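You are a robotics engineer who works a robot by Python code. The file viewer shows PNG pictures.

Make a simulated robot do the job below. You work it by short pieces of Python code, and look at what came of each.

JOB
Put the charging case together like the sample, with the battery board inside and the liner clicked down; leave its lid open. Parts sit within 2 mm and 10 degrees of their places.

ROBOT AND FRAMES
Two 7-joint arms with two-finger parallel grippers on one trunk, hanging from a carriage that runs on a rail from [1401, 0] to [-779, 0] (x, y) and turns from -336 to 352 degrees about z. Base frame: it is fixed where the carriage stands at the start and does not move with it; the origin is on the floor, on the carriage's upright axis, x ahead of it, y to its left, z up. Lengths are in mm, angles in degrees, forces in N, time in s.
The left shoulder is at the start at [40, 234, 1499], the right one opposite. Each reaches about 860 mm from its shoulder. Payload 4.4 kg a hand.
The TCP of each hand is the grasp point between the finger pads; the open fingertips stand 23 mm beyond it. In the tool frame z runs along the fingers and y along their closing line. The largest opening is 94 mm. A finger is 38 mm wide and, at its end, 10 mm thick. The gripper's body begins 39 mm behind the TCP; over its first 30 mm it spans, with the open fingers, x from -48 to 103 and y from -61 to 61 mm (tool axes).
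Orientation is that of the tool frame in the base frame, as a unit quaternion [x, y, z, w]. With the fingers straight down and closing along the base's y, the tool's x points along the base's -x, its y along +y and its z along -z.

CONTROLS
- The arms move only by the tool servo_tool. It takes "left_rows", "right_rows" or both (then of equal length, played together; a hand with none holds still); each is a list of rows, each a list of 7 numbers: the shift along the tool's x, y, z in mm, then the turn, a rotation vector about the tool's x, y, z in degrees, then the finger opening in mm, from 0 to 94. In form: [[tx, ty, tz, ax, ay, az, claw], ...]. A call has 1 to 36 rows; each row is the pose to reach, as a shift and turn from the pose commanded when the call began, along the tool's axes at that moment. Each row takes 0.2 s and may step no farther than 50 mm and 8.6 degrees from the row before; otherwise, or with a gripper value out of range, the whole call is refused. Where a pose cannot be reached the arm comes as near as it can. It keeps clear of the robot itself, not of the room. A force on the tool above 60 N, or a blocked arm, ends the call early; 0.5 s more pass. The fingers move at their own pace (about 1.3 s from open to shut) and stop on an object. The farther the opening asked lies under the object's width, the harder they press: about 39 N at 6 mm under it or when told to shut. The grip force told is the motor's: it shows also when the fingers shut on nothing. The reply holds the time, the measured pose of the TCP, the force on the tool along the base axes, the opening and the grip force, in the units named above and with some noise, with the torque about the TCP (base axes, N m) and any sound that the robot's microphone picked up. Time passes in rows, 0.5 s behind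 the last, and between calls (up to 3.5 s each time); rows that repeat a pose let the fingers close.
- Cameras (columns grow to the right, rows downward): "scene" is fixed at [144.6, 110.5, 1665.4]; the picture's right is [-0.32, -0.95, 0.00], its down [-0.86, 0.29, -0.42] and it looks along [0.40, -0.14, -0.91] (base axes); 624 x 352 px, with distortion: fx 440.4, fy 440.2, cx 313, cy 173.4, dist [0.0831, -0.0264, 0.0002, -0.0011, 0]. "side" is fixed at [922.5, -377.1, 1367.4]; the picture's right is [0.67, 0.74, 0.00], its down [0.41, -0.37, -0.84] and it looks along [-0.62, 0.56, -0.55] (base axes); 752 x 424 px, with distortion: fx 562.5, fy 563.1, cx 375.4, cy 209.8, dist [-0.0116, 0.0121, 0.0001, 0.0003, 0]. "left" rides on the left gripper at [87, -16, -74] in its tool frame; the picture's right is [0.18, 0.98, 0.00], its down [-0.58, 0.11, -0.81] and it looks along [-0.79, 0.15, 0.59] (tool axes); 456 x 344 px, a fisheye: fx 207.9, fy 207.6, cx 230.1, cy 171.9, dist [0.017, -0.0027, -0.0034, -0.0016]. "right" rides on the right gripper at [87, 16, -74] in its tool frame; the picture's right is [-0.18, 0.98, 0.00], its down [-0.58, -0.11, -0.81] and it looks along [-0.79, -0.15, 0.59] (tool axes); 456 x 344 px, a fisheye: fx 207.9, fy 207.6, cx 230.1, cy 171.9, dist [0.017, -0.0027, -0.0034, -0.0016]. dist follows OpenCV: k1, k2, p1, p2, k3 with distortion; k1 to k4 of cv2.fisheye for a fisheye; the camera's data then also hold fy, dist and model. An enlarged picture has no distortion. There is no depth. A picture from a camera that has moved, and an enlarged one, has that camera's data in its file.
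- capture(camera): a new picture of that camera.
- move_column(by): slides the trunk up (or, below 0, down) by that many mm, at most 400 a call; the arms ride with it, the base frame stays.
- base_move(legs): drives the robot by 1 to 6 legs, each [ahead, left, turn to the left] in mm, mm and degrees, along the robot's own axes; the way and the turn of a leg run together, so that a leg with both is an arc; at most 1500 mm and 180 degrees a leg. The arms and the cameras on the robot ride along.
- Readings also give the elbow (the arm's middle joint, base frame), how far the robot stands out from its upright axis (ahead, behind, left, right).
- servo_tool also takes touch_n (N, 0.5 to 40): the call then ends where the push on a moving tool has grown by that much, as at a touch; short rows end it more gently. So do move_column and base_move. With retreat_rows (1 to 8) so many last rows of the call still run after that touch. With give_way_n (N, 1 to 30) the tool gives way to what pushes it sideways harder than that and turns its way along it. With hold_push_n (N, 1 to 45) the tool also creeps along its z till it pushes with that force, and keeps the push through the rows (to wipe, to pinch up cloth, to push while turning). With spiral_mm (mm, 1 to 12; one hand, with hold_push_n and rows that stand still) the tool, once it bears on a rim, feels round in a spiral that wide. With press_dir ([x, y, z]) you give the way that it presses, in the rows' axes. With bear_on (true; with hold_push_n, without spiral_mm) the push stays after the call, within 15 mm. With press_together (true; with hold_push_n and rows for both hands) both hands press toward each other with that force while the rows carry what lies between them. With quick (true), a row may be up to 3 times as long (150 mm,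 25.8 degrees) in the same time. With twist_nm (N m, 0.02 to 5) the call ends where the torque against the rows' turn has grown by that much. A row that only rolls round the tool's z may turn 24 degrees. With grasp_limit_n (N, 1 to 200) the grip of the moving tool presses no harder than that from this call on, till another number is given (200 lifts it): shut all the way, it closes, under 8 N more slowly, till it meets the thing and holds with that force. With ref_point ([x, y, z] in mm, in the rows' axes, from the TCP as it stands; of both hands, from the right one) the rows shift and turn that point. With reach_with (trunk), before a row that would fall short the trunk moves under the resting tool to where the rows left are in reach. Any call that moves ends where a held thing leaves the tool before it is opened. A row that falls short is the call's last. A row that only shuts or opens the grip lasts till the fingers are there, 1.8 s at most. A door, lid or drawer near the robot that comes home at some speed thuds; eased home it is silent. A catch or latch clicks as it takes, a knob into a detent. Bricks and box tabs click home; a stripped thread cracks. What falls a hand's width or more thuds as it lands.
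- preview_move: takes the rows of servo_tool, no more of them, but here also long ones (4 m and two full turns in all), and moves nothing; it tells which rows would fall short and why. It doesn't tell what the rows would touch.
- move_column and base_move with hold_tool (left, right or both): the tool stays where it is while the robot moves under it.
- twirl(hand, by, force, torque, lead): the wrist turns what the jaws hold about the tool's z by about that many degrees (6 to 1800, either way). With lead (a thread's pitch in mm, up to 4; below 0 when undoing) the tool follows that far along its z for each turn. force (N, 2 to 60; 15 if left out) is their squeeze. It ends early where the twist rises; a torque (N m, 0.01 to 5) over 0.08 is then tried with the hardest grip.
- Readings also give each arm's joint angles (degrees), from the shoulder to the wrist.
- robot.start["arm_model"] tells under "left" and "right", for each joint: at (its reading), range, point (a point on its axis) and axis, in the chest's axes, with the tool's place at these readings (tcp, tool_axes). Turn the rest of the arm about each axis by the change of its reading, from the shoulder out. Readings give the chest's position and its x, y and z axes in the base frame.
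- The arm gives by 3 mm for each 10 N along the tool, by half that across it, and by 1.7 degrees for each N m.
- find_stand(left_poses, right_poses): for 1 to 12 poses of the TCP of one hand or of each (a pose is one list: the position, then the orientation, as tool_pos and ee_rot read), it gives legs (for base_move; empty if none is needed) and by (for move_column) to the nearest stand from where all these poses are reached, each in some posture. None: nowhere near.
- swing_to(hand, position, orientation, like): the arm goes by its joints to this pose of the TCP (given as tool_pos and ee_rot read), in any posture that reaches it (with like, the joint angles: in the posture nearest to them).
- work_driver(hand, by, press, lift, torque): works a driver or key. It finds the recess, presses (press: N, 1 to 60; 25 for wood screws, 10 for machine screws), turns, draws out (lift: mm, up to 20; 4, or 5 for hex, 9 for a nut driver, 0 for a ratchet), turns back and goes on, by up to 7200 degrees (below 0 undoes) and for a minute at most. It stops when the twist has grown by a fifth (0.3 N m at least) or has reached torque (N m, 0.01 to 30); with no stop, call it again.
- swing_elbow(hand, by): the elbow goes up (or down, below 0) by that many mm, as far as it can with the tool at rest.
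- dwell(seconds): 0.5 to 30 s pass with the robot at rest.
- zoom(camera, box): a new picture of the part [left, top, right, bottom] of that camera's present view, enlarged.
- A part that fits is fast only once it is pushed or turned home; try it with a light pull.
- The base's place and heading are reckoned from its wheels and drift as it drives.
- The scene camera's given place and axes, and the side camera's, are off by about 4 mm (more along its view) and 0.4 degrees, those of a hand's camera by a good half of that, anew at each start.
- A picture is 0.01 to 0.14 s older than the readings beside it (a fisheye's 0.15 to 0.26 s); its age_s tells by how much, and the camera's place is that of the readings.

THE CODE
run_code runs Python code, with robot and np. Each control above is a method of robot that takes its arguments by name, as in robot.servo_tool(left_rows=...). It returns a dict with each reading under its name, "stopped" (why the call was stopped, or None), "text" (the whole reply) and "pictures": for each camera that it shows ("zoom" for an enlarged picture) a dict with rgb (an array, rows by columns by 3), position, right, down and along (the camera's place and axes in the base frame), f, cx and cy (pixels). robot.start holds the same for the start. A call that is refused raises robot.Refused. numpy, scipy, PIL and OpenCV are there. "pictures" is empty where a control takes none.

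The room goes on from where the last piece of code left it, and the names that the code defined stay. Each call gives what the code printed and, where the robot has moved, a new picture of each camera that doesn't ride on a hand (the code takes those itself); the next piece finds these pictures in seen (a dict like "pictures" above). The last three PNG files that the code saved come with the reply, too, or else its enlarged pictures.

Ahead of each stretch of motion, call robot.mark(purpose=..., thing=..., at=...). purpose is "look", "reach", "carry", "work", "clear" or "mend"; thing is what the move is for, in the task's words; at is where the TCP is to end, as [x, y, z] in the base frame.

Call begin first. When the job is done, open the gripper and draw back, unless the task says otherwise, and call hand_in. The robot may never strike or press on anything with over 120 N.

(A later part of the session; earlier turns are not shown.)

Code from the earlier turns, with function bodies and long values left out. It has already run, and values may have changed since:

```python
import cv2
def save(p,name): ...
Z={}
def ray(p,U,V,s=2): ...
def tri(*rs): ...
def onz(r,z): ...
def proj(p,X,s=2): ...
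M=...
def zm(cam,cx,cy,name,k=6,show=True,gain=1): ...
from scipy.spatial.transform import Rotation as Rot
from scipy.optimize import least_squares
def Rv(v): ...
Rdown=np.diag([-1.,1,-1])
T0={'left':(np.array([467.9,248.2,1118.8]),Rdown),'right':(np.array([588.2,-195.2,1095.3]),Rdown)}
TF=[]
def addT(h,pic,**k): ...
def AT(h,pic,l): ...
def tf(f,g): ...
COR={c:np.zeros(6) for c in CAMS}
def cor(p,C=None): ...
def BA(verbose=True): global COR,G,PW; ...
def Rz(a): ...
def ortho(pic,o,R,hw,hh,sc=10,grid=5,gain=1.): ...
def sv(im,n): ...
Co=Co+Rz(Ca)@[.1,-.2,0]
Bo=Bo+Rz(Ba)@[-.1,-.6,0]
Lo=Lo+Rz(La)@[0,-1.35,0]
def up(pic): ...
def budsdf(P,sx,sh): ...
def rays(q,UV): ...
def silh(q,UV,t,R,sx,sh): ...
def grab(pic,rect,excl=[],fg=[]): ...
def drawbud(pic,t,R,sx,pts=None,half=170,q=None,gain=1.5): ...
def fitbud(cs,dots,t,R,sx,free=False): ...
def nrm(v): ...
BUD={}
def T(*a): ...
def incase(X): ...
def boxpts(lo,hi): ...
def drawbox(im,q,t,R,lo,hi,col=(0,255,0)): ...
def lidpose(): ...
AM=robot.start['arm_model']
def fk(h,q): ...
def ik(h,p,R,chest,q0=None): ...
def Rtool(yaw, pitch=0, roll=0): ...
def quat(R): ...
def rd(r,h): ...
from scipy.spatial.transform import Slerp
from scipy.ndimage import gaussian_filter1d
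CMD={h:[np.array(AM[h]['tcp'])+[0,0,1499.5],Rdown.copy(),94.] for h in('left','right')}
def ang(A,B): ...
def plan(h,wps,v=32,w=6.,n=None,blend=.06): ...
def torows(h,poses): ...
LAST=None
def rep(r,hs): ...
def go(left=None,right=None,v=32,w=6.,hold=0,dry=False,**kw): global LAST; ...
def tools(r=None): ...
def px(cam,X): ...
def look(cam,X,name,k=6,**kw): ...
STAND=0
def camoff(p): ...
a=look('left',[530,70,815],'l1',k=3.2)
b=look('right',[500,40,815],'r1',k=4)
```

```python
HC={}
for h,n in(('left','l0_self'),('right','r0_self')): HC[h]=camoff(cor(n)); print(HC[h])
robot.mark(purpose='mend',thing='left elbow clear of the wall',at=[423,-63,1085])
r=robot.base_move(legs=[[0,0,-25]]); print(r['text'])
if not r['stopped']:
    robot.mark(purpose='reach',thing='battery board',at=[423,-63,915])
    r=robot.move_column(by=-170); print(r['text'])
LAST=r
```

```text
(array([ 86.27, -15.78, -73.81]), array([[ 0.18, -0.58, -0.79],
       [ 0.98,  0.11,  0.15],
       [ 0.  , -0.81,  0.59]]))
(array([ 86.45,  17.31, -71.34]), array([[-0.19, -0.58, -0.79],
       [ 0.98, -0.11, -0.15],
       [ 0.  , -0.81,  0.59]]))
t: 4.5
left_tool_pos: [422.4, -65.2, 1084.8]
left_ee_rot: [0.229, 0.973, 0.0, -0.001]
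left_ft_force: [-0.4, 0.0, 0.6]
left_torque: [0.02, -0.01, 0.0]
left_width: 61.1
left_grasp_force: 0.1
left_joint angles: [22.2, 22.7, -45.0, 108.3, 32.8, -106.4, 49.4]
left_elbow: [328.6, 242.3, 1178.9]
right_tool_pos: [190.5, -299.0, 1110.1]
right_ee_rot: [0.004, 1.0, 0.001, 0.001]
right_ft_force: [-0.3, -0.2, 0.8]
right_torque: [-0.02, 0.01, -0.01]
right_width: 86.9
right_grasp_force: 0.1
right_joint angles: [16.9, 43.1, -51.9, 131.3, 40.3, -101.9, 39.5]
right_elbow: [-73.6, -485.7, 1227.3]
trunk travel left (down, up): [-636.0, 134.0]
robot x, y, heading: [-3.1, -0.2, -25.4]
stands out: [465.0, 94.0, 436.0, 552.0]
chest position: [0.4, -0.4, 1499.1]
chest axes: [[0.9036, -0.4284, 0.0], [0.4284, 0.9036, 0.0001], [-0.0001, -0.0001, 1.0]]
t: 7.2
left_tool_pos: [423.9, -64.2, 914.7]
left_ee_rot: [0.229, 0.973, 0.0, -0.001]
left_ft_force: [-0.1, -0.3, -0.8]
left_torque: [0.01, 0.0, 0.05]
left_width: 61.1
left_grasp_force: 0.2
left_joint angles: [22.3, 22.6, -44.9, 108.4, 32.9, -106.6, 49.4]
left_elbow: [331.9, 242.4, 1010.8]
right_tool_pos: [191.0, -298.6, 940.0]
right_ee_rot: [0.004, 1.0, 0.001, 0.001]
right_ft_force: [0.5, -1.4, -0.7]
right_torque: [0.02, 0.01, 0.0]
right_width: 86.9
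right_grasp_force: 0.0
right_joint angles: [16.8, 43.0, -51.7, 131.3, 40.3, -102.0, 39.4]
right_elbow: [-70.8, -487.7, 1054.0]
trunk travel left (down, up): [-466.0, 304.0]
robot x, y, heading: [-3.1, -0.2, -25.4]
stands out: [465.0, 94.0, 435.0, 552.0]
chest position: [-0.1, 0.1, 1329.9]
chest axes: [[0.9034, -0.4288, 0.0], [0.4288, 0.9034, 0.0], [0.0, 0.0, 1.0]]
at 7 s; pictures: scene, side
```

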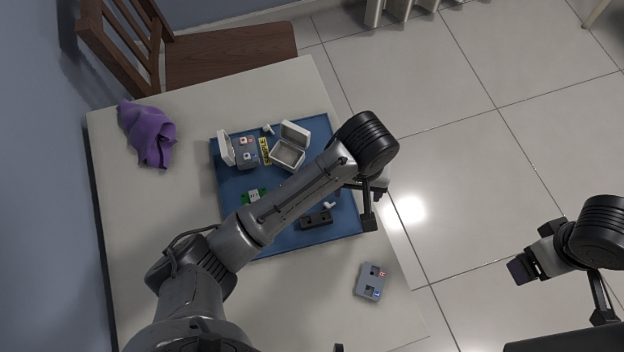

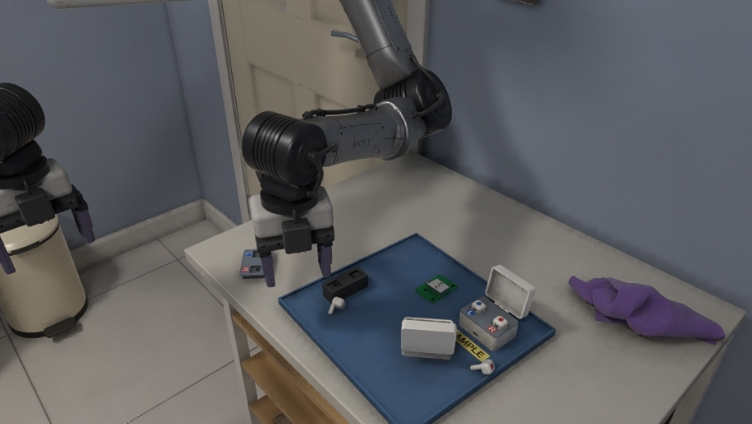

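```python
STAND=1; HEAD=-25.38
for h in CMD: CMD[h][0]=Rz(HEAD)@CMD[h][0]-[0,0,170]; CMD[h][1]=Rz(HEAD)@CMD[h][1]
rep(LAST,['left'])
look('left',[425,5,822],'l2',k=4,gain=1.8)
robot.mark(purpose='reach',thing='battery board',at=[float(Bo[0]),float(Bo[1]),836.5])
r=go(left=[([Bo[0]-15,Bo[1]-25,885],Rtool(176),38),([Bo[0],Bo[1],860],Rtool(179),34)],v=28)
look('left',Bo+[0,0,10],'l3',k=4,gain=1.3); look('side',Bo+[0,0,45],'sd3',k=4,gain=1.3)
```

```text
t 7.2 stopped: None chest [-0.1, 0.1, 1329.9] out [465.0, 94.0, 435.0, 552.0]
left pos [423.9 -64.2 914.7] err [ 0.92  0.77 -0.3 ] rot err [ 0.03  0.11 -0.11] F [-0.1, -0.3, -0.8] T [0.01, 0.0, 0.05] w 61.1 g 0.2 
  q [22.3, 22.6, -44.9, 108.4, 32.9, -106.6, 49.4] elbow [331.9, 242.4, 1010.8]
t 9.4 stopped: None chest [-0.0, 0.1, 1329.8] out [456.0, 94.0, 547.0, 552.0]
left pos [502.3 122.1 859.1] err [-2.6  -0.61 -0.9 ] rot err [ 0.    0.34 -0.38] F [0.2, -0.1, 0.2] T [0.06, 0.0, 0.01] w 34.2 g 0.1 
  q [7.4, 39.7, -25.6, 103.3, 39.2, -91.5, 52.1] elbow [294.9, 372.1, 1036.4]
  left joints allow a turn about the tool's z of : [250.0, -170.0]
at 9 s; pictures: scene, side, l2.png, l3.png, sd3.png
```

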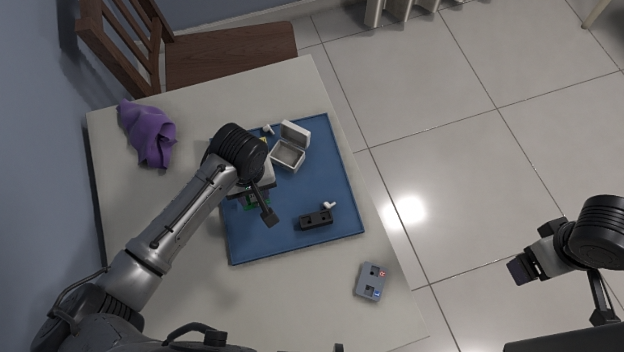

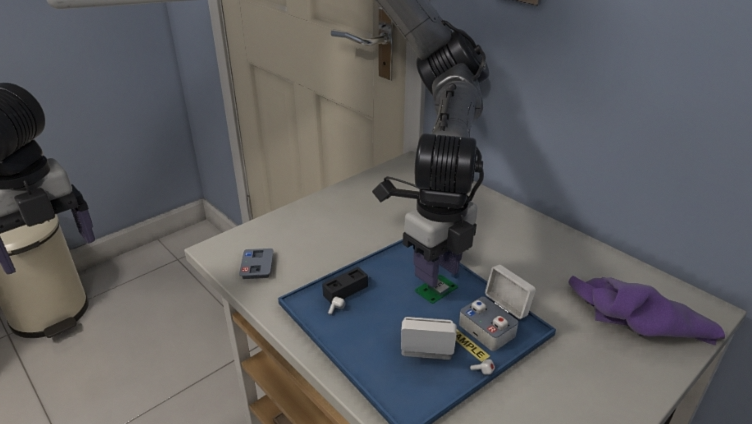

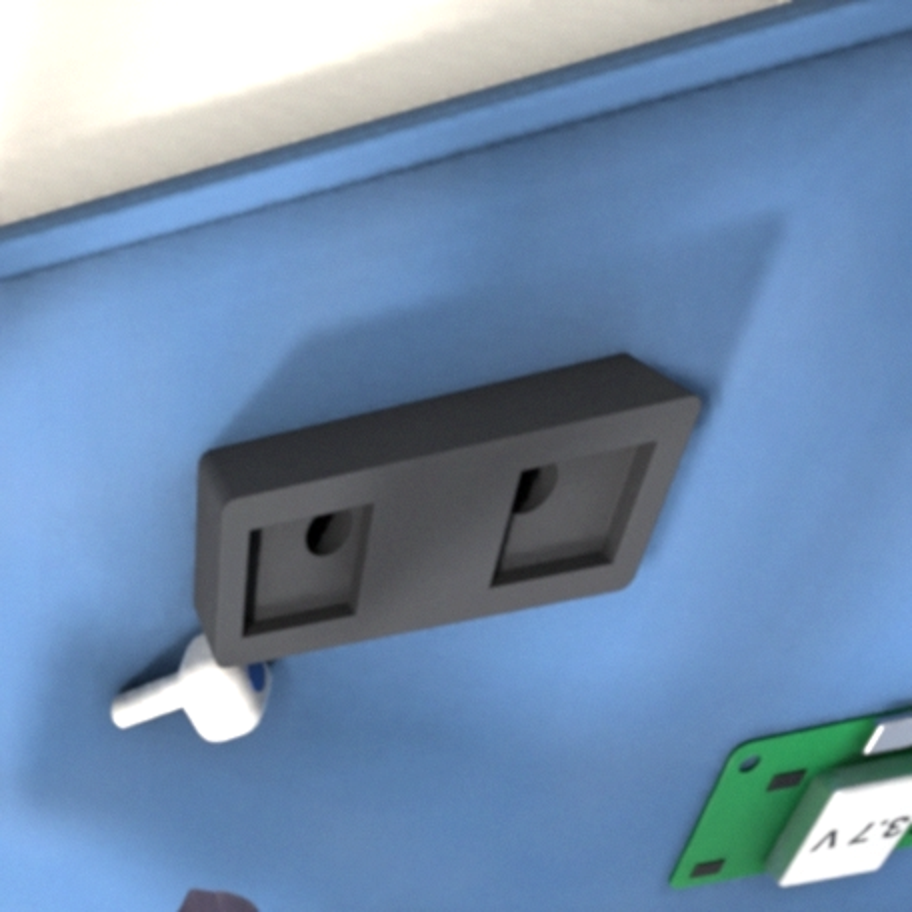

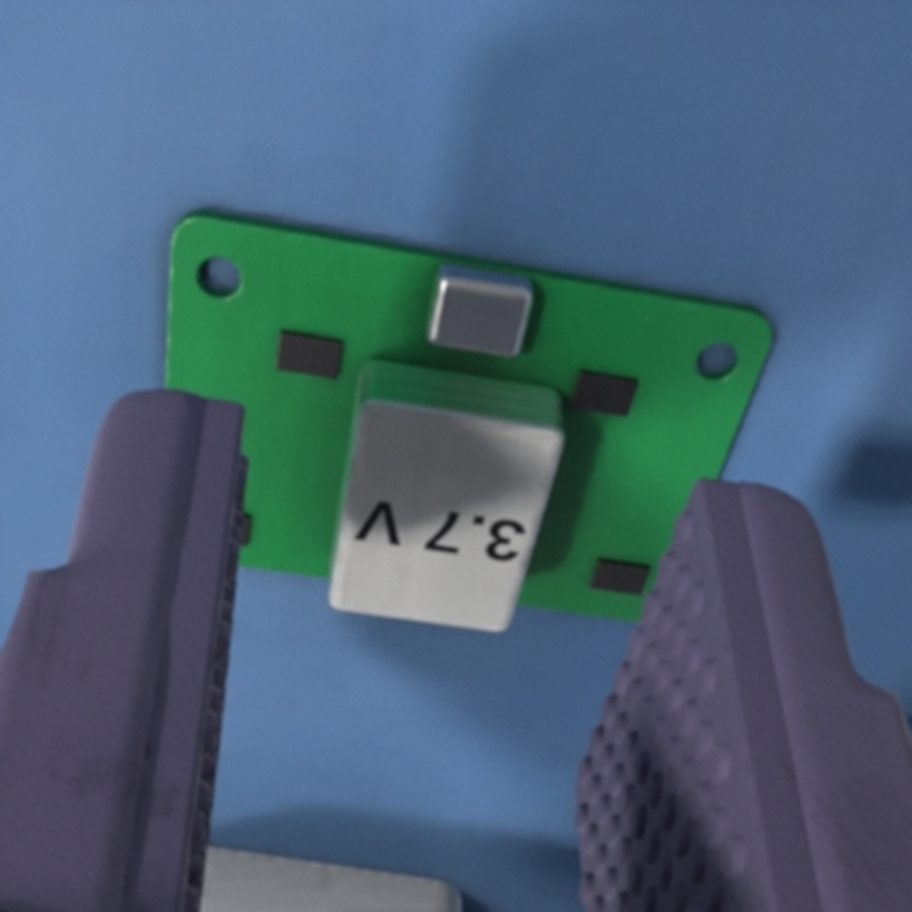

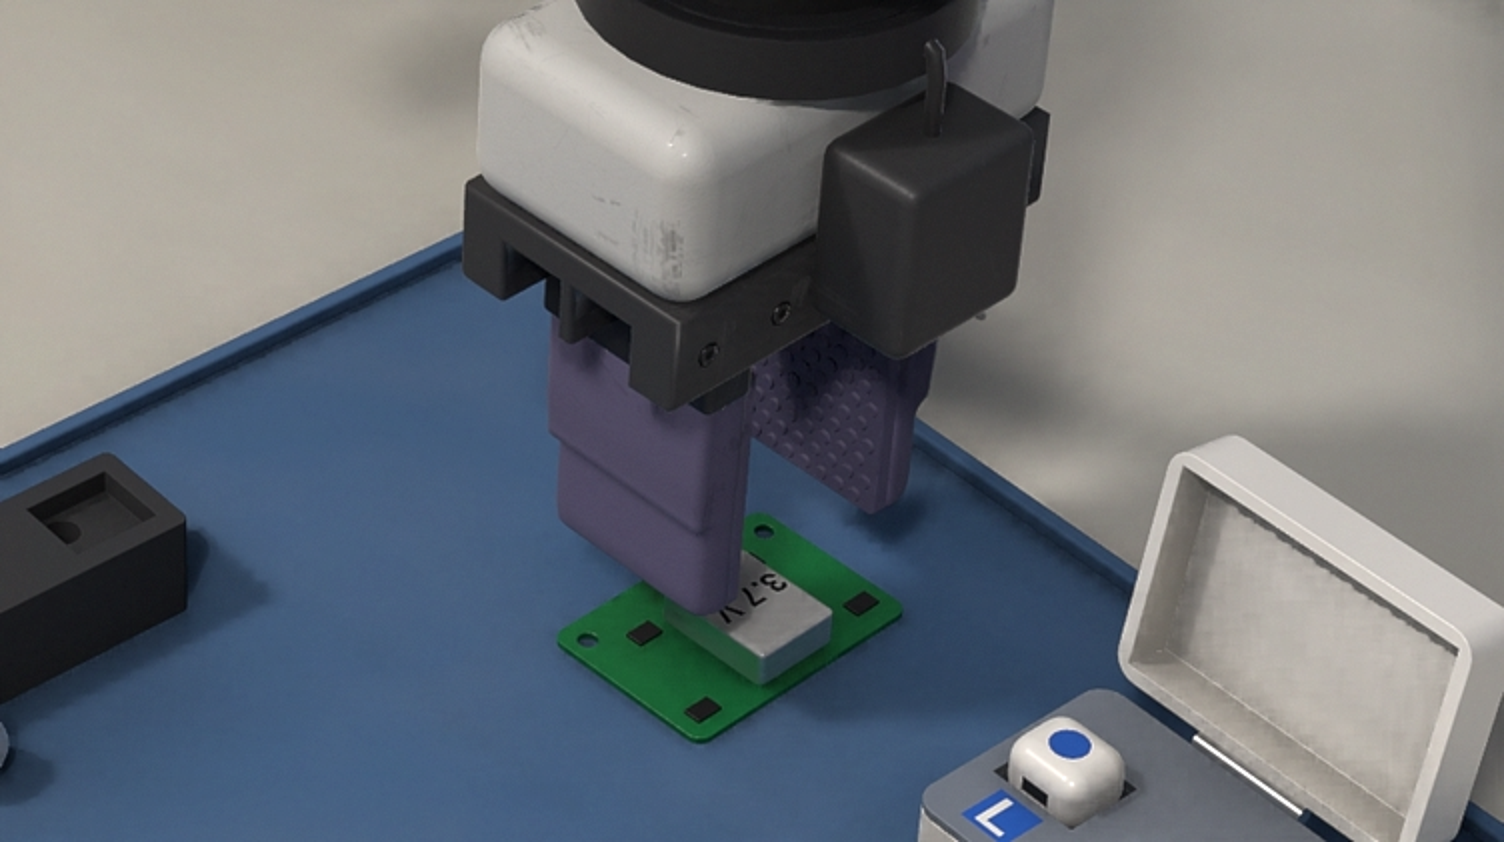

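```python
robot.mark(purpose='mend',thing='left elbow clear of the wall',at=[505,122,860])
r=robot.swing_elbow(hand='left',by=-55); LAST=r; rep(r,['left'])
look('left',Bo+[0,0,10],'l4',k=4,gain=1.3); look('side',Bo+[0,0,45],'sd4',k=4,gain=1.5); look('scene',Bo+[0,0,55],'sc4',k=5,gain=1.5)
```

```text
t 10.4 stopped: None chest [-0.5, -0.3, 1329.6] out [453.0, 94.0, 451.0, 553.0]
left pos [504.  122.4 858.3] err [-0.9  -0.31 -1.7 ] rot err [-0.11  0.34 -0.38] F [0.2, -0.3, 0.3] T [0.0, -0.01, 0.02] w 34.2 g 0.0 
  q [2.0, 23.7, -7.0, 103.3, 24.6, -101.5, 35.8] elbow [237.1, 309.4, 983.2]
at 10 s; pictures: scene, side, l4.png, sd4.png, sc4.png
```

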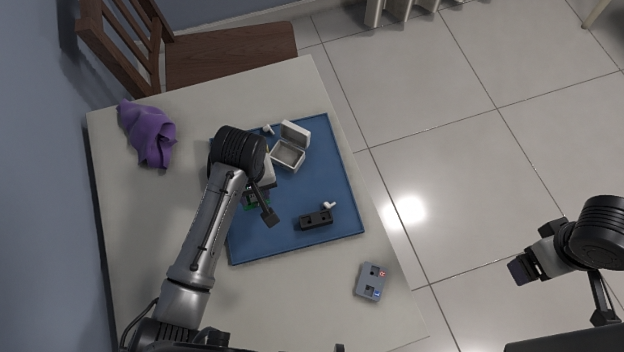

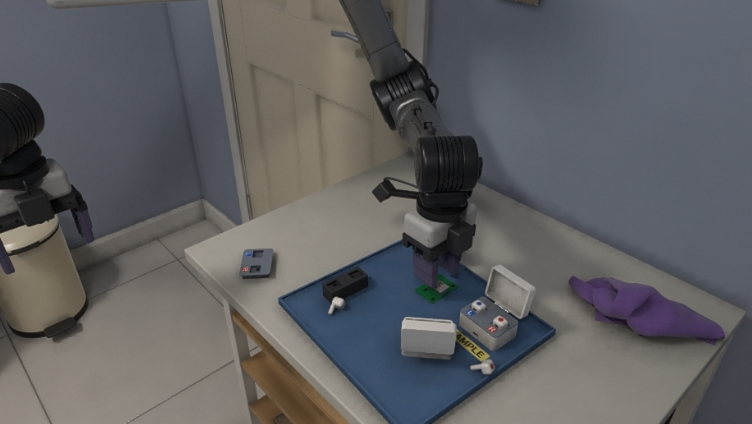

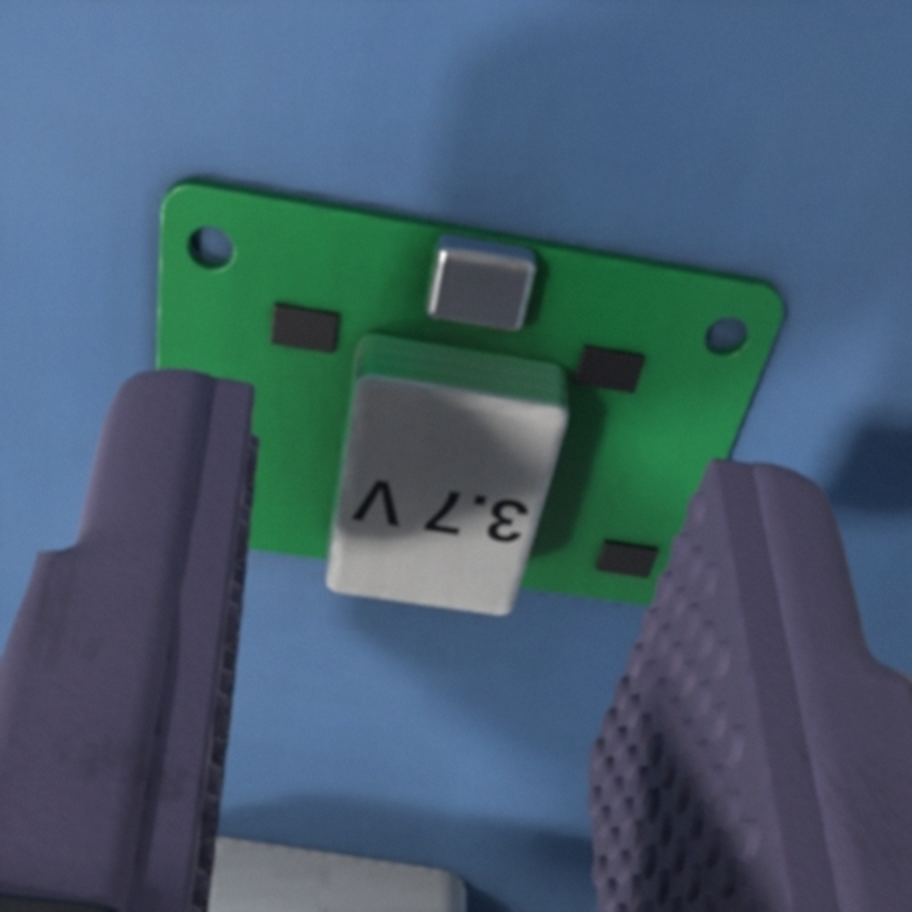

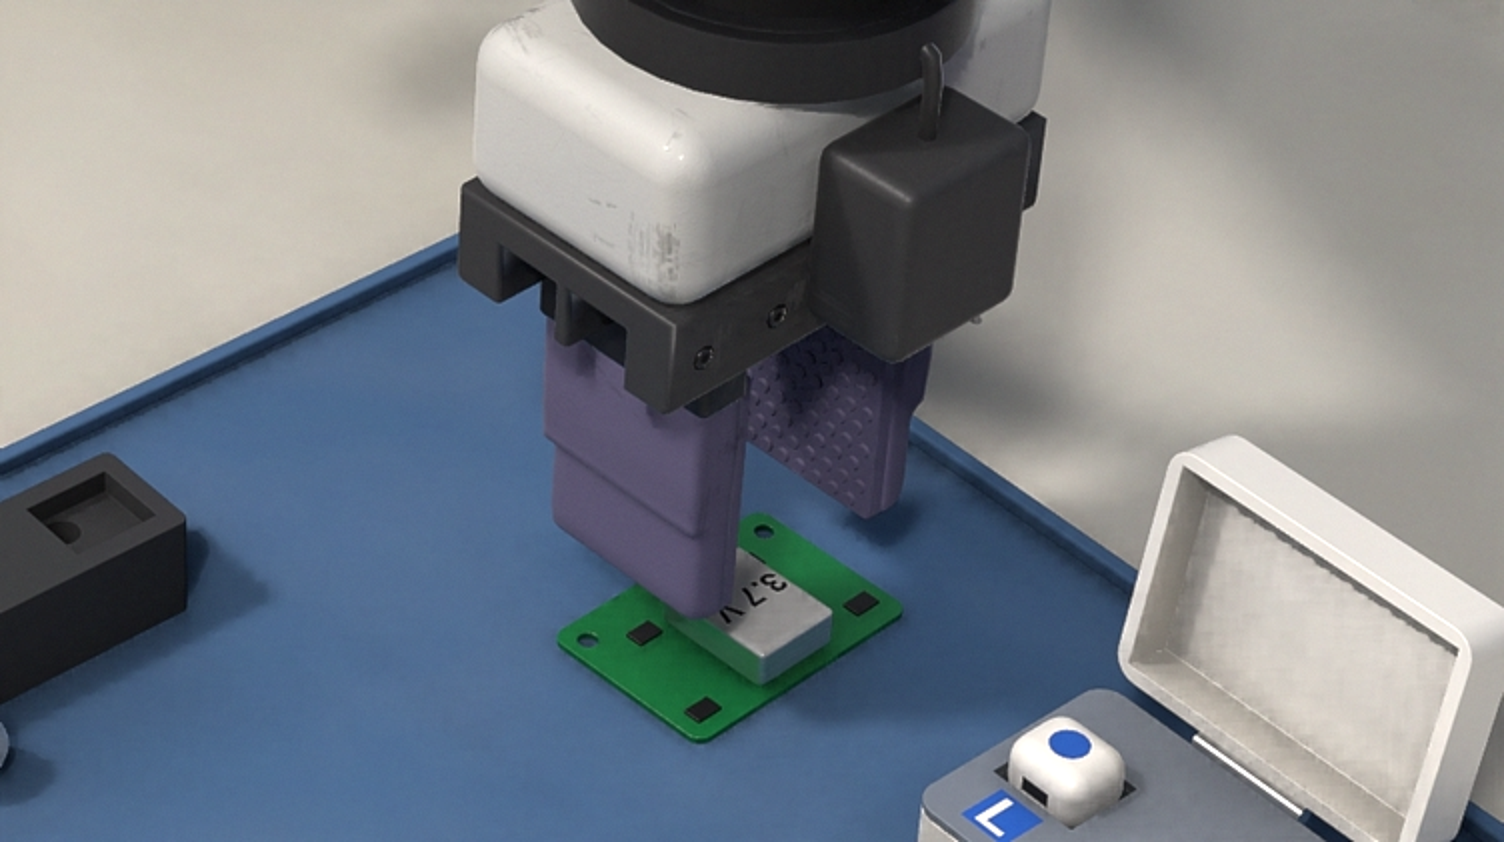

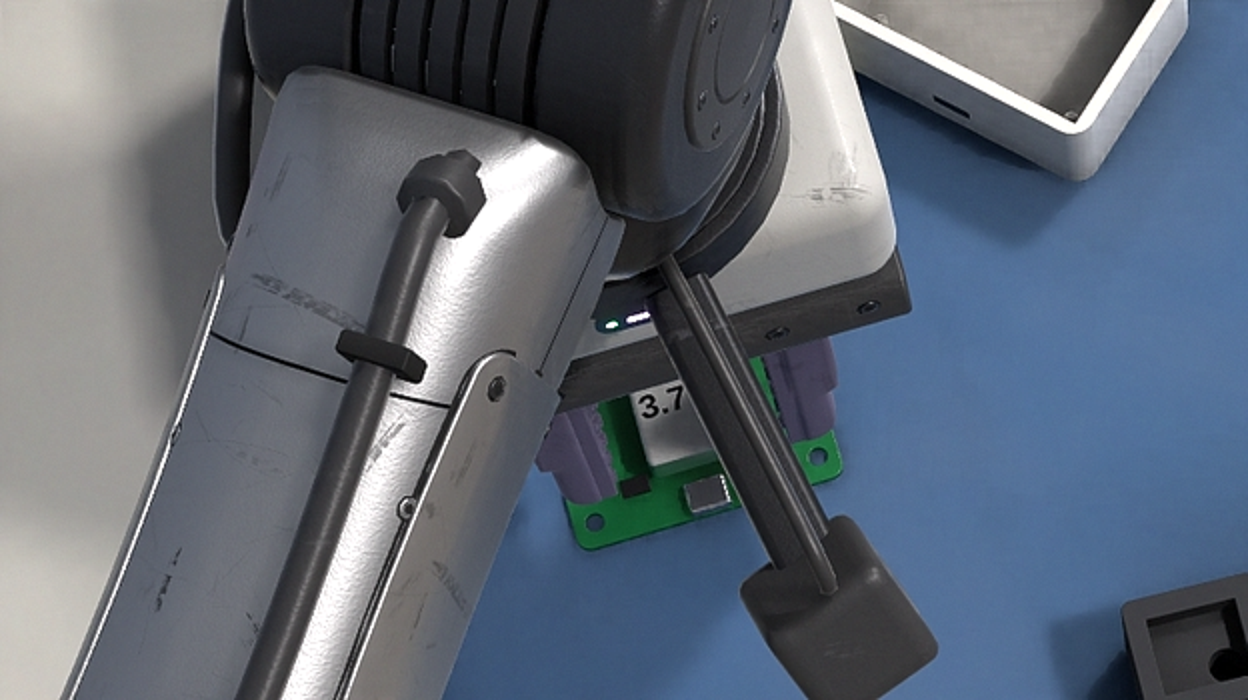

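```python
def addM(pic,d):
    for k,(u,v) in d.items(): M.setdefault(k,[]).append((pic,u,v))
addM('l4',dict(holeB=(211,247),holeA=(726,335),chip3=(306,330),chip1=(627,560),chip4=(609.5,371)))
addM('sc_board',dict(chip4=(520.5,434.5)))
addM('l3',dict(holeB=(220,276),holeA=(716,359),chip3=(310,356),chip1=(620,578),chip4=(604,395)))
addM('l2',dict(h6=(243,636),h5=(356,613),h8=(374,503),h7=(248,530),h2=(492,586),h1=(613,562),h4=(656,442),h3=(522,471),holeB=(749,763),chip3=(786,781),chip2=(708,869)))
addM('l1',dict(h7=(222,126),h6=(229,203),h5=(299,219),h3=(375,171),h2=(376,241),h1=(440,257),holeB=(604,477),holeA=(732,501),chip3=(628,498),chip2=(603,550.5),chip1=(714.5,567.5),led_s=(571,766),blue_s=(615,751),red_s=(601,815)))
AT('left','sd_lg1',[(('s',-1,-1,1),670,389),(('s',-1,-1,2),765,360),(('s',-1,1,1),1073,268),(('r',-1,-1,1),627,328),(('r',1,-1,1),386,236),(('r',1,-1,0),388,368),(('r',-1,1,1),1110,186),(('r',-1,1,0),1104,314),(('t',1,1),809,653),(('t',-1,1),977,721)])
AT('left','sd4',[(('s',-1,-1,1),704,357),(('s',-1,-1,2),778,315),(('r',-1,-1,1),675,322),(('r',-1,-1,0),667,413),(('r',1,-1,1),461,189),(('r',1,-1,0),459,279),(('r',-1,1,1),1046,119),(('t',-1,1),868,519)])
AT('left','sd3',[(('s',-1,-1,1),709,354),(('s',-1,-1,2),781,313)])
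AT('left','sc4',[(('s',1,-1,1),869,307),(('s',1,-1,2),778,333),(('led',),611,325),(('r',1,-1,0),913,311),(('t',1,1),618,496)])
AT('left','l4',[(('t',1,-1),253,384),(('t',1,1),712,460)])
AT('left','l1',[(('t',1,-1),467,637)])
STOP={n:0 for n in Z}; STOP.update(l1=1,sd_lg1=1,l2=2,l3=3,sd3=3,l4=4,sd4=4,sc4=4); WID={0:94,1:61.1,2:61.1,3:34.2,4:34.2}
def tfw(f,g,w):
    x=tf(f,g).copy()
    if f[0] in 'tf': x[1]-=f[2]*(94-w)/2
    return x
def handcam(pic,t,R,hc=None):
    q=dict(Z[pic]); o,A=hc or HC[q['cam']]; q['position']=t+R@o; q['right'],q['down'],q['along']=(R@A).T; return q
def BA2():
    global COR,G,PW,HC,POSE,STOFF
    names=list(M); keys=[('right',0)]+[('left',i) for i in range(5)]
    pri={('right',0):T0['right'],('left',0):T0['left']}
    for i in range(1,5): pri['left',i]=Z['l%d'%i]['tools']['left']
    PW.setdefault('chip4',np.array([496,136,810.6]))
    X0=np.concatenate([COR['scene'],COR['side'],np.zeros(12),G,np.zeros(3),np.zeros(36)]+[PW[n] for n in names])
    def un(x):
        C={'scene':x[:6],'side':x[6:12]}; hc={h:(HC[h][0]+x[12+6*i:15+6*i],HC[h][1]@Rv(x[15+6*i:18+6*i])) for i,h in enumerate(['left','right'])}
        D=x[44:80].reshape(6,6); ps={}
        for k,d in zip(keys,D):
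            t,R=pri[k]
            if k[1]>=2: t=Rz(x[43])@t+[x[41],x[42],0]; R=Rz(x[43])@R
            ps[k]=(t+d[:3],Rv(d[3:])@R)
        return C,hc,x[24:41],ps,x[80:].reshape(-1,3),D
    def res(x,lab=False):
        C,hc,g,ps,P,D=un(x); cache={}
        def cp(n):
            if n not in cache:
                c=Z[n]['cam']; cache[n]=cor(n,C) if c in C else handcam(n,*ps[c,STOP[n]],hc[c])
            return cache[n]
        r=[];L=[]
        for n,X in zip(names,P):
            for pic,u,v in M[n]: r.append((proj(cp(pic),X)-[u,v])/1.2);L.append((n,pic))
        for h,f,pic,u,v in TF:
            t,R=ps[h,STOP[pic]]; r.append((proj(cp(pic),t+R@tfw(f,g,WID[STOP[pic]]))-[u,v])/(3 if f[0] in 'tr' else 1.3));L.append((f,pic))
        if lab: return r,L
        for c in C: r.append(C[c]/np.array([3,3,4,.3,.3,.3]))
        r.append(x[12:24]/np.tile([2,2,2,.25,.25,.25],2)); r.append((D/np.array([.7,.7,.7,.12,.12,.12])).ravel()); r.append(x[41:44]/[2,2,.5])
        r.append((g[14:17]-[18.5,47.7,22.7])/.4)
        return np.concatenate(r)
    s=least_squares(res,X0,loss='soft_l1',max_nfev=25); r,L=res(s.x,True)
    C,hc,G,POSE,P,D=un(s.x); HC=hc; COR.update(C); old=PW; PW=dict(zip(names,P)); STOFF=s.x[41:44]
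    print(C,s.x[12:24],HC['left'][0],G,STOFF,'\n',D,s.cost)
    for a,b in zip(r,L):
        if np.linalg.norm(a)>2: print('big',b,a)
    for n in ['holeA','holeB','chip1','h1','h7','led_l','led_s','lab1','lab3','reddot']: print(n,PW[n],PW[n]-old[n])
    return old
PWold=BA2(); print(POSE['left',4])
```

```text
{'scene': array([-0.31,  2.43,  1.05, -0.18, -0.43,  0.02]), 'side': array([-0.18, -1.5 ,  0.38,  0.02,  0.1 ,  0.11])} [ 0.2  -0.12 -0.33  0.08  0.06 -0.    0.24  0.14 -0.07 -0.09 -0.06  0.03] [ 86.47 -15.89 -74.14] [ 26.44  39.49  21.65 -48.61  27.81   6.57 -75.71  25.8   46.98 -39.81 -58.78  10.11  62.51 -32.98  18.55  47.99  22.71] [ 0.09 -1.35  0.  ] 
 [[-0.16 -0.29 -0.44 -0.    0.01  0.06]
 [ 0.23  0.06 -0.33 -0.   -0.04  0.03]
 [ 0.04  0.3  -0.21 -0.09  0.05 -0.04]
 [-0.44 -0.76  0.2   0.    0.02  0.02]
 [ 1.09 -0.13  1.39 -0.07  1.06  0.03]
 [-0.21  0.72  0.07  0.22 -0.44 -0.  ]] 69.39000138577624
big ('holeB', 'l3') [-1.75 -1.41]
big ('chip1', 'l3') [0.53 2.52]
big ('h1', 'l1') [0.16 2.28]
big ('h6', 'l1') [ 0.82 -2.4 ]
big (('s', -1, -1, 1), 'sd3') [-2.65  0.18]
big (('t', 1, 1), 'sc4') [-1.39 -1.9 ]
holeA [491.34 146.71 808.78] [ 0.08 -0.16 -1.16]
holeB [490.41  98.82 808.8 ] [ 0.12 -0.02 -1.12]
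chip1 [518.41 144.35 809.52] [ 0.16 -0.06 -1.08]
h1 [427.07  46.83 829.38] [ 0.01 -0.19 -1.09]
h7 [406.65  -9.26 829.18] [ 0.1  -0.27 -1.04]
led_l [259.07 -57.02 810.48] [-0.08 -0.38 -1.14]
led_s [608.33  94.78 833.46] [ 0.29 -0.05 -0.87]
lab1 [642.11  77.22 807.25] [ 0.33 -0.01 -0.95]
lab3 [572.43  82.55 806.67] [ 0.26 -0.01 -1.07]
reddot [660.73  55.4  820.03] [ 0.35 -0.02 -0.9 ]
(array([503.87, 121.78, 858.37]), array([[-1.  ,  0.02,  0.  ],
       [ 0.02,  1.  ,  0.  ],
       [-0.  ,  0.  , -1.  ]]))
at 10 s; pictures: none, as the robot has not moved
```

```python
look('left',Bo+[0,0,10],'l5',k=4,gain=1.3); look('side',Bo+[0,0,45],'sd5',k=4,show=False)
for n in ['l4','l5','sd4','sd5']: print({k:Z[n][k] for k in('position','f','cx','cy','age_s')})
for a,b,sl in [('l4','l5',np.s_[80:180,70:400]),('sd4','sd5',np.s_[100:220,240:420])]:
    A,B=[cv2.cvtColor(Z[n]['rgb'].astype('uint8'),cv2.COLOR_RGB2GRAY)[sl].astype('float32') for n in(a,b)]
    print(cv2.findTransformECC(A,B,np.eye(2,3,dtype='float32'),cv2.MOTION_TRANSLATION))
```

```text
{'position': array([416.7, 107.8, 932.9]), 'f': 732.9, 'cx': 223.9, 'cy': 446.7, 'age_s': 0.173}
{'position': array([416.7, 107.8, 932.9]), 'f': 732.9, 'cx': 223.9, 'cy': 446.7, 'age_s': 0.173}
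{'position': array([ 922.5, -377.1, 1367.4]), 'f': 2232.8, 'cx': 123.1, 'cy': -0.1, 'age_s': 0.043}
{'position': array([ 922.5, -377.1, 1367.4]), 'f': 2232.8, 'cx': 123.1, 'cy': -0.1, 'age_s': 0.043}
(0.9995700989298757, array([[ 1.  ,  0.  ,  0.01],
       [ 0.  ,  1.  , -0.01]], dtype=float32))
(0.9999291476901839, array([[ 1.,  0., -0.],
       [ 0.,  1.,  0.]], dtype=float32))
at 10 s; pictures: l5.png
```

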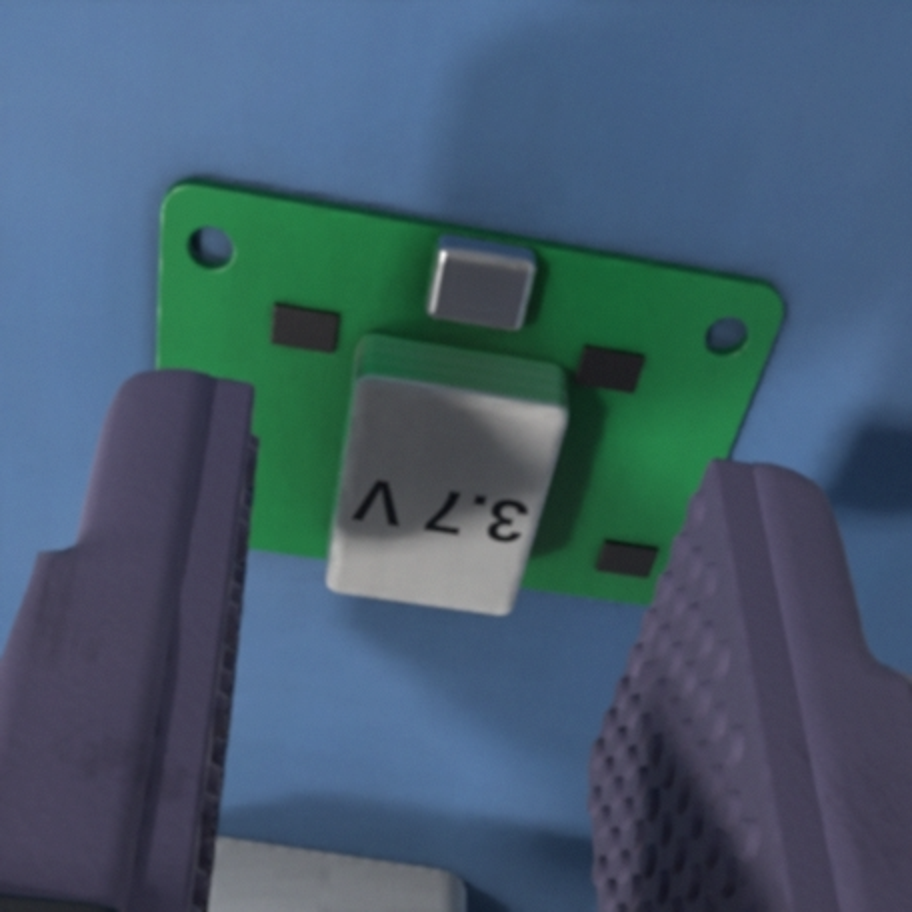

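```python
r=robot.dwell(seconds=.5); LAST=r; rep(r,['left'])
look('left',Bo+[0,0,10],'l5',k=4,show=False); look('side',Bo+[0,0,45],'sd5',k=4,show=False); look('scene',Bo+[0,0,55],'sc5',k=5,show=False)
def track(a,b,u,v,h=22):
    # same camera, slightly other zoom window: carry a point from picture a to b
    pa,pb=Z[a],Z[b]; s=pb['f']/pa['f']
    Mx=np.array([[s,0,(2*pb['cx']+.5)-s*(2*pa['cx']+.5)],[0,s,(2*pb['cy']+.5)-s*(2*pa['cy']+.5)]])
    B=up(b).astype('float32'); A=cv2.warpAffine(up(a),Mx,B.shape[1::-1]).astype('float32'); p=Mx@[u,v,1]; x,y=np.round(p).astype(int); m=25
    c=cv2.matchTemplate(B[y-h-m:y+h+m+1,x-h-m:x+h+m+1],A[y-h:y+h+1,x-h:x+h+1],cv2.TM_CCOEFF_NORMED); j,i=np.unravel_index(c.argmax(),c.shape)
    f=lambda a,b,c:(a-c)/(2*(a-2*b+c))
    d=np.array([i-m+f(*c[j,i-1:i+2]),j-m+f(*c[j-1:j+2,i])]); return p+d,d
new={'l4':'l5','sd4':'sd5','sc4':'sc5'}
for k in M:
    o=[]
    for pic,u,v in M[k]:
        if pic in('l1','l3'): continue
        if pic in new: (u,v),d=track(pic,new[pic],u,v,35); print(k,d)
        o.append((pic,u,v))
    M[k]=o
o=[]
for h,f,pic,u,v in TF:
    if pic=='sd3': continue
    if pic in new: (u,v),d=track(pic,new[pic],u,v,12); print(f,pic,d)
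    o.append((h,f,pic,u,v))
TF=o
for a,b in new.items(): Z[a]=Z[b]
PW=PWold; BA2(); print(POSE['left',4][0],Rot.from_matrix(POSE['left',4][1]@CMD['left'][1].T).as_rotvec()*57.3)
```

```text
t 10.9 stopped: None chest [-0.1, 0.2, 1329.7] out [453.0, 94.0, 453.0, 552.0]
left pos [503.6 124.1 859.6] err [-1.3   1.39 -0.4 ] rot err [ 0.    0.23 -0.38] F [-0.4, -0.1, 0.2] T [-0.01, 0.0, 0.03] w 34.2 g 0.1 
  q [2.0, 23.8, -7.2, 103.3, 24.5, -101.5, 36.0] elbow [240.1, 311.2, 986.4]
  left_mean force : [-0.22, -0.27, 0.34]
  right_mean force : [-0.07, -0.1, -0.12]
holeA [-1.5   2.14]
holeB [-1.14  3.92]
chip1 [-0.97  1.61]
chip3 [-0.72  3.53]
chip4 [-1.38  2.52]
('s', -1, -1, 1) sd4 [ 3.61 -1.72]
('s', -1, -1, 2) sd4 [ 3.24 -1.45]
('r', -1, -1, 1) sd4 [ 3.2  -1.17]
('r', -1, -1, 0) sd4 [ 3.6 -1.3]
('r', 1, -1, 1) sd4 [ 3.27 -0.66]
('r', 1, -1, 0) sd4 [ 3.26 -1.09]
('r', -1, 1, 1) sd4 [ 3.11 -3.06]
('t', -1, 1) sd4 [ 4.29 -2.93]
('s', 1, -1, 1) sc4 [-3.05 -0.02]
('s', 1, -1, 2) sc4 [-3.7 -0.3]
('led',) sc4 [-2.97 -0.32]
('r', 1, -1, 0) sc4 [-3.41 -0.04]
('t', 1, 1) sc4 [-4.13 -0.49]
('t', 1, -1) l4 [-0.24 -0.49]
('t', 1, 1) l4 [-0.23 -0.15]
{'scene': array([-0.39,  1.89,  1.2 , -0.22, -0.43,  0.03]), 'side': array([-0.2 , -1.06,  0.89,  0.09,  0.1 ,  0.12])} [-0.18 -0.02  0.17  0.02  0.01 -0.   -0.12 -0.03  0.12  0.02  0.01  0.02] [ 86.29 -15.91 -73.98] [ 26.39  39.45  21.61 -48.5   27.75   6.54 -75.55  25.78  46.92 -39.71 -58.67  10.1   62.47 -32.91  18.57  47.99  22.68] [-0.36 -1.44 -0.05] 
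 [[-0.24 -0.15 -0.34  0.02  0.03  0.07]
 [ 0.22 -0.05  0.09  0.01 -0.02  0.02]
 [ 0.17  0.3   0.18 -0.04 -0.04 -0.02]
 [-0.21 -0.07  0.7   0.06  0.01  0.03]
 [ 0.   -0.   -0.   -0.   -0.    0.  ]
 [ 0.16 -0.07 -0.51 -0.06 -0.03  0.02]] 33.87042438422958
holeA [491.06 146.85 809.43] [-0.2  -0.01 -0.52]
holeB [490.17  98.87 809.46] [-0.12  0.02 -0.46]
chip1 [518.13 144.45 810.16] [-0.11  0.04 -0.44]
h1 [426.9   46.96 830.02] [-0.15 -0.06 -0.46]
h7 [406.41  -9.11 829.8 ] [-0.14 -0.12 -0.43]
led_l [258.97 -56.76 811.2 ] [-0.18 -0.12 -0.41]
led_s [607.98  94.85 833.94] [-0.06  0.02 -0.4 ]
lab1 [641.72  77.28 807.74] [-0.06  0.05 -0.45]
lab3 [572.1   82.63 807.24] [-0.07  0.07 -0.51]
reddot [660.34  55.47 820.49] [-0.05  0.04 -0.45]
[503.51 122.14 859.09] [-0.06  0.2  -0.41]
at 11 s; pictures: scene, side, 070_zoom.png, 072_zoom.png, 074_zoom.png
```

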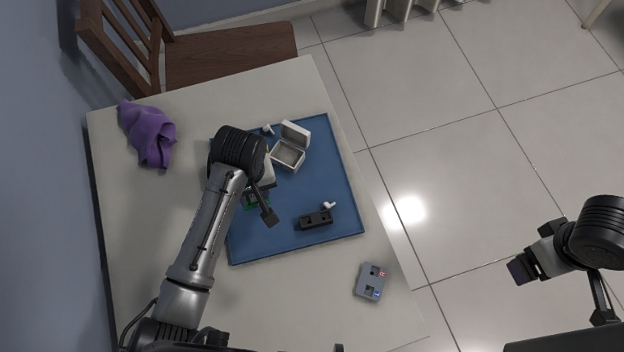

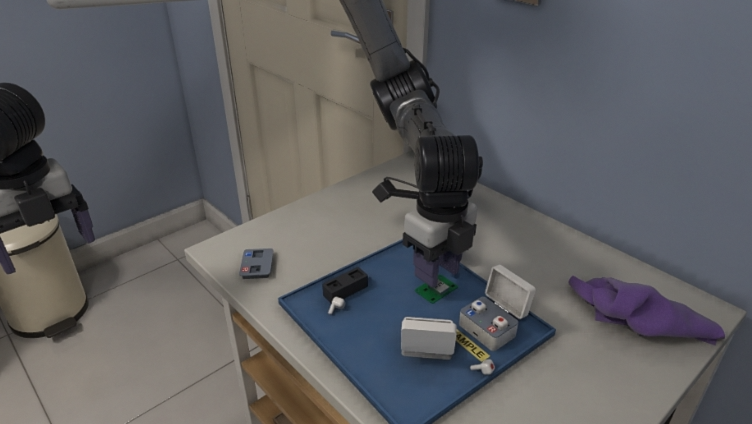

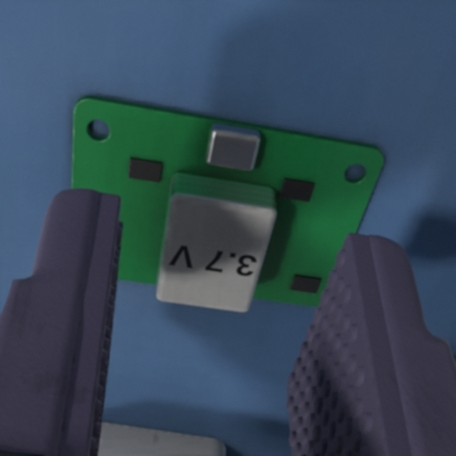

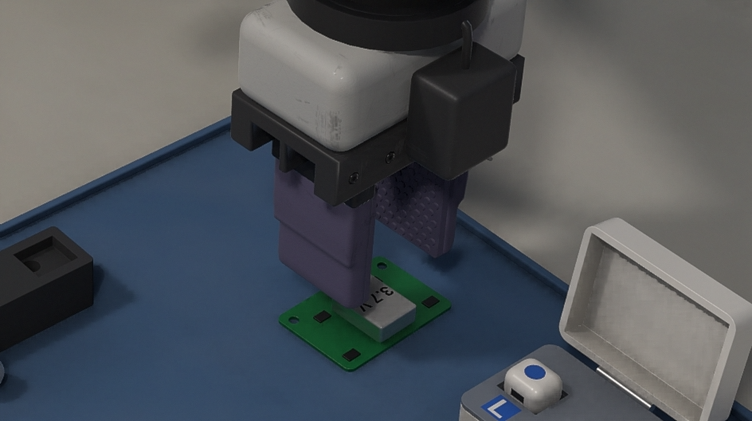

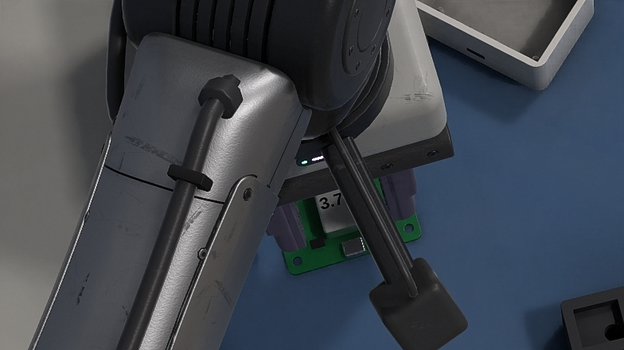

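```python
dW=np.array([-.1,0,-.45]); Co=Co+dW; Lo=Lo+[-.18,-.12,-.41]; Ho=np.mean([PW['h%d'%i] for i in range(1,9)],0)
BUD={k:(t+dW,R) for k,(t,R) in BUD.items()}
Ba=-91.05; Bo=(PW['holeA']+PW['holeB'])/2+Rz(Ba)@[0,14,0]; print(Bo)
BF={k:Rz(Ba).T@(PW[k]-Bo) for k in['holeA','holeB','chip1','chip2','chip3','chip4']}
CMD['left'][0],CMD['left'][1]=POSE['left',4]
robot.mark(purpose='reach',thing='battery board',at=[504.6,122.6,835.7])
g=[Bo[0],Bo[1],835.7]
r=go(left=[(g,Rtool(Ba-90),28)],v=10)
def grip(w,lim=None,n=1,h='left'):
    global LAST
    kw={'grasp_limit_n':lim} if lim else {}
    r=robot.servo_tool(**{h+'_rows':[[0,0,0,0,0,0,w]]*n},**kw); CMD[h][2]=w; LAST=r; rep(r,[h]); return r
if not r['stopped']: grip(0,15,2)
look('left',Bo+[0,0,5],'l6',k=3.4,gain=1.3)
```

```text
[504.61 122.6  809.45]
t 12.0 stopped: None chest [-0.1, 0.1, 1329.7] out [455.0, 94.0, 447.0, 552.0]
left pos [506.4 122.6 835. ] err [ 1.79 -0.   -0.7 ] rot err [-0.12 -0.11  0.13] F [0.2, 0.3, 0.9] T [-0.02, -0.02, 0.02] w 28.6 g 0.0 
  q [1.7, 23.0, -7.8, 99.6, 23.3, -97.4, 35.5] elbow [233.9, 303.3, 981.0]
  left joints allow a turn about the tool's z of : [240.0, -140.0]
t 13.4 stopped: None chest [-0.1, 0.1, 1329.7] out [455.0, 94.0, 448.0, 552.0]
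left pos [506.5 122.8 835.2] err [ 1.89  0.2  -0.5 ] rot err [-0.   -0.11  0.13] F [1.4, -1.3, 0.8] T [-0.03, 0.0, 0.05] w 19.1 g 13.7 
  q [1.7, 23.1, -7.8, 99.6, 23.3, -97.4, 35.5] elbow [233.9, 303.3, 981.0]
  left_mean force : [-0.06, 0.03, 0.21]
  right_mean force : [0.02, 0.04, -0.07]
  left joints allow a turn about the tool's z of : [240.0, -140.0]
at 13 s; pictures: scene, side, l6.png
```

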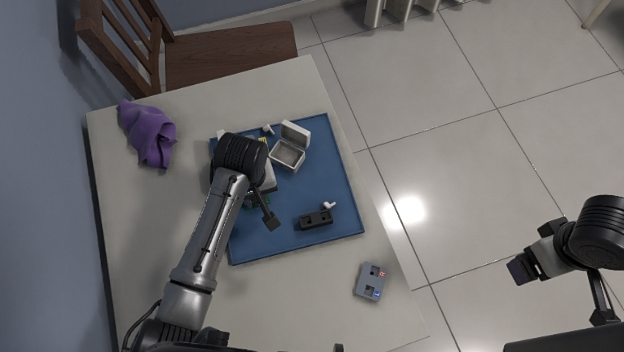

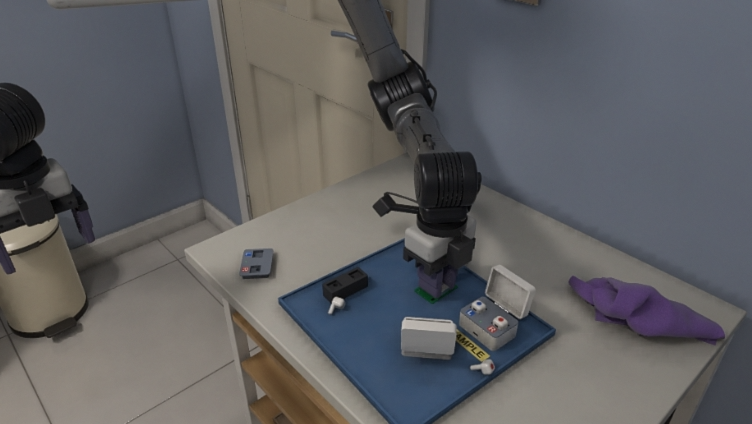

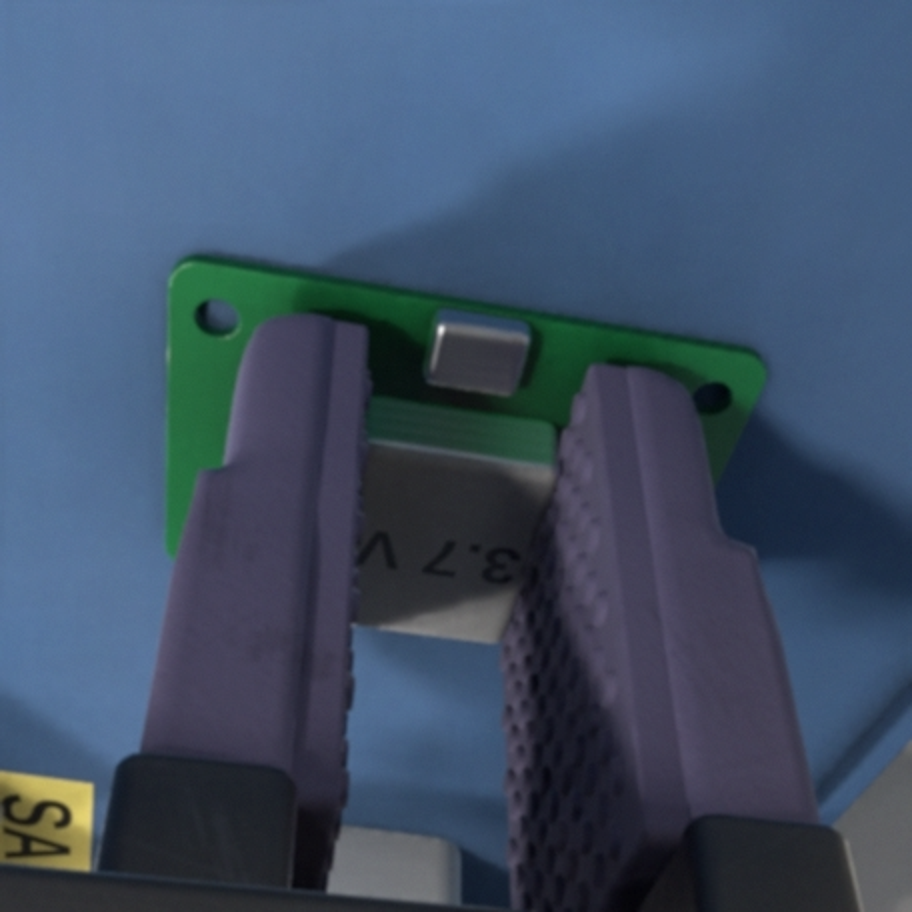

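```python
I3=np.eye(3); O3=np.zeros(3)
def toolcam(pic): return handcam(pic,O3,I3)
def pnp(pic,obs,t,R,srot=(.3,.3,3)):
    q=toolcam(pic); X=np.array([o[0] for o in obs],float); U=np.array([o[1] for o in obs],float)
    f=lambda x: np.r_[((proj(q,t+x[:3]+X@(Rv(x[3:])@R).T)-U)/1.2).ravel(),x[3:]/srot]
    s=least_squares(f,np.zeros(6)); print('res',s.fun,'drot',s.x[3:]); return t+s.x[:3],Rv(s.x[3:])@R
Rb=Rtool(Ba-90).T@Rz(Ba)
tb,Rb2=pnp('l6',[(BF['holeB'],(218,317)),(BF['holeA'],(712,397))],np.array([0,0,26.]),Rb); print(tb)
look('side',Bo+[0,0,35],'sd6',k=5,gain=1.5)
```

```text
res [-0.    0.    0.   -0.   -0.   -0.    0.05] drot [-0.   -0.    0.14]
[ 0.82  0.13 25.9 ]
at 13 s; pictures: sd6.png
```

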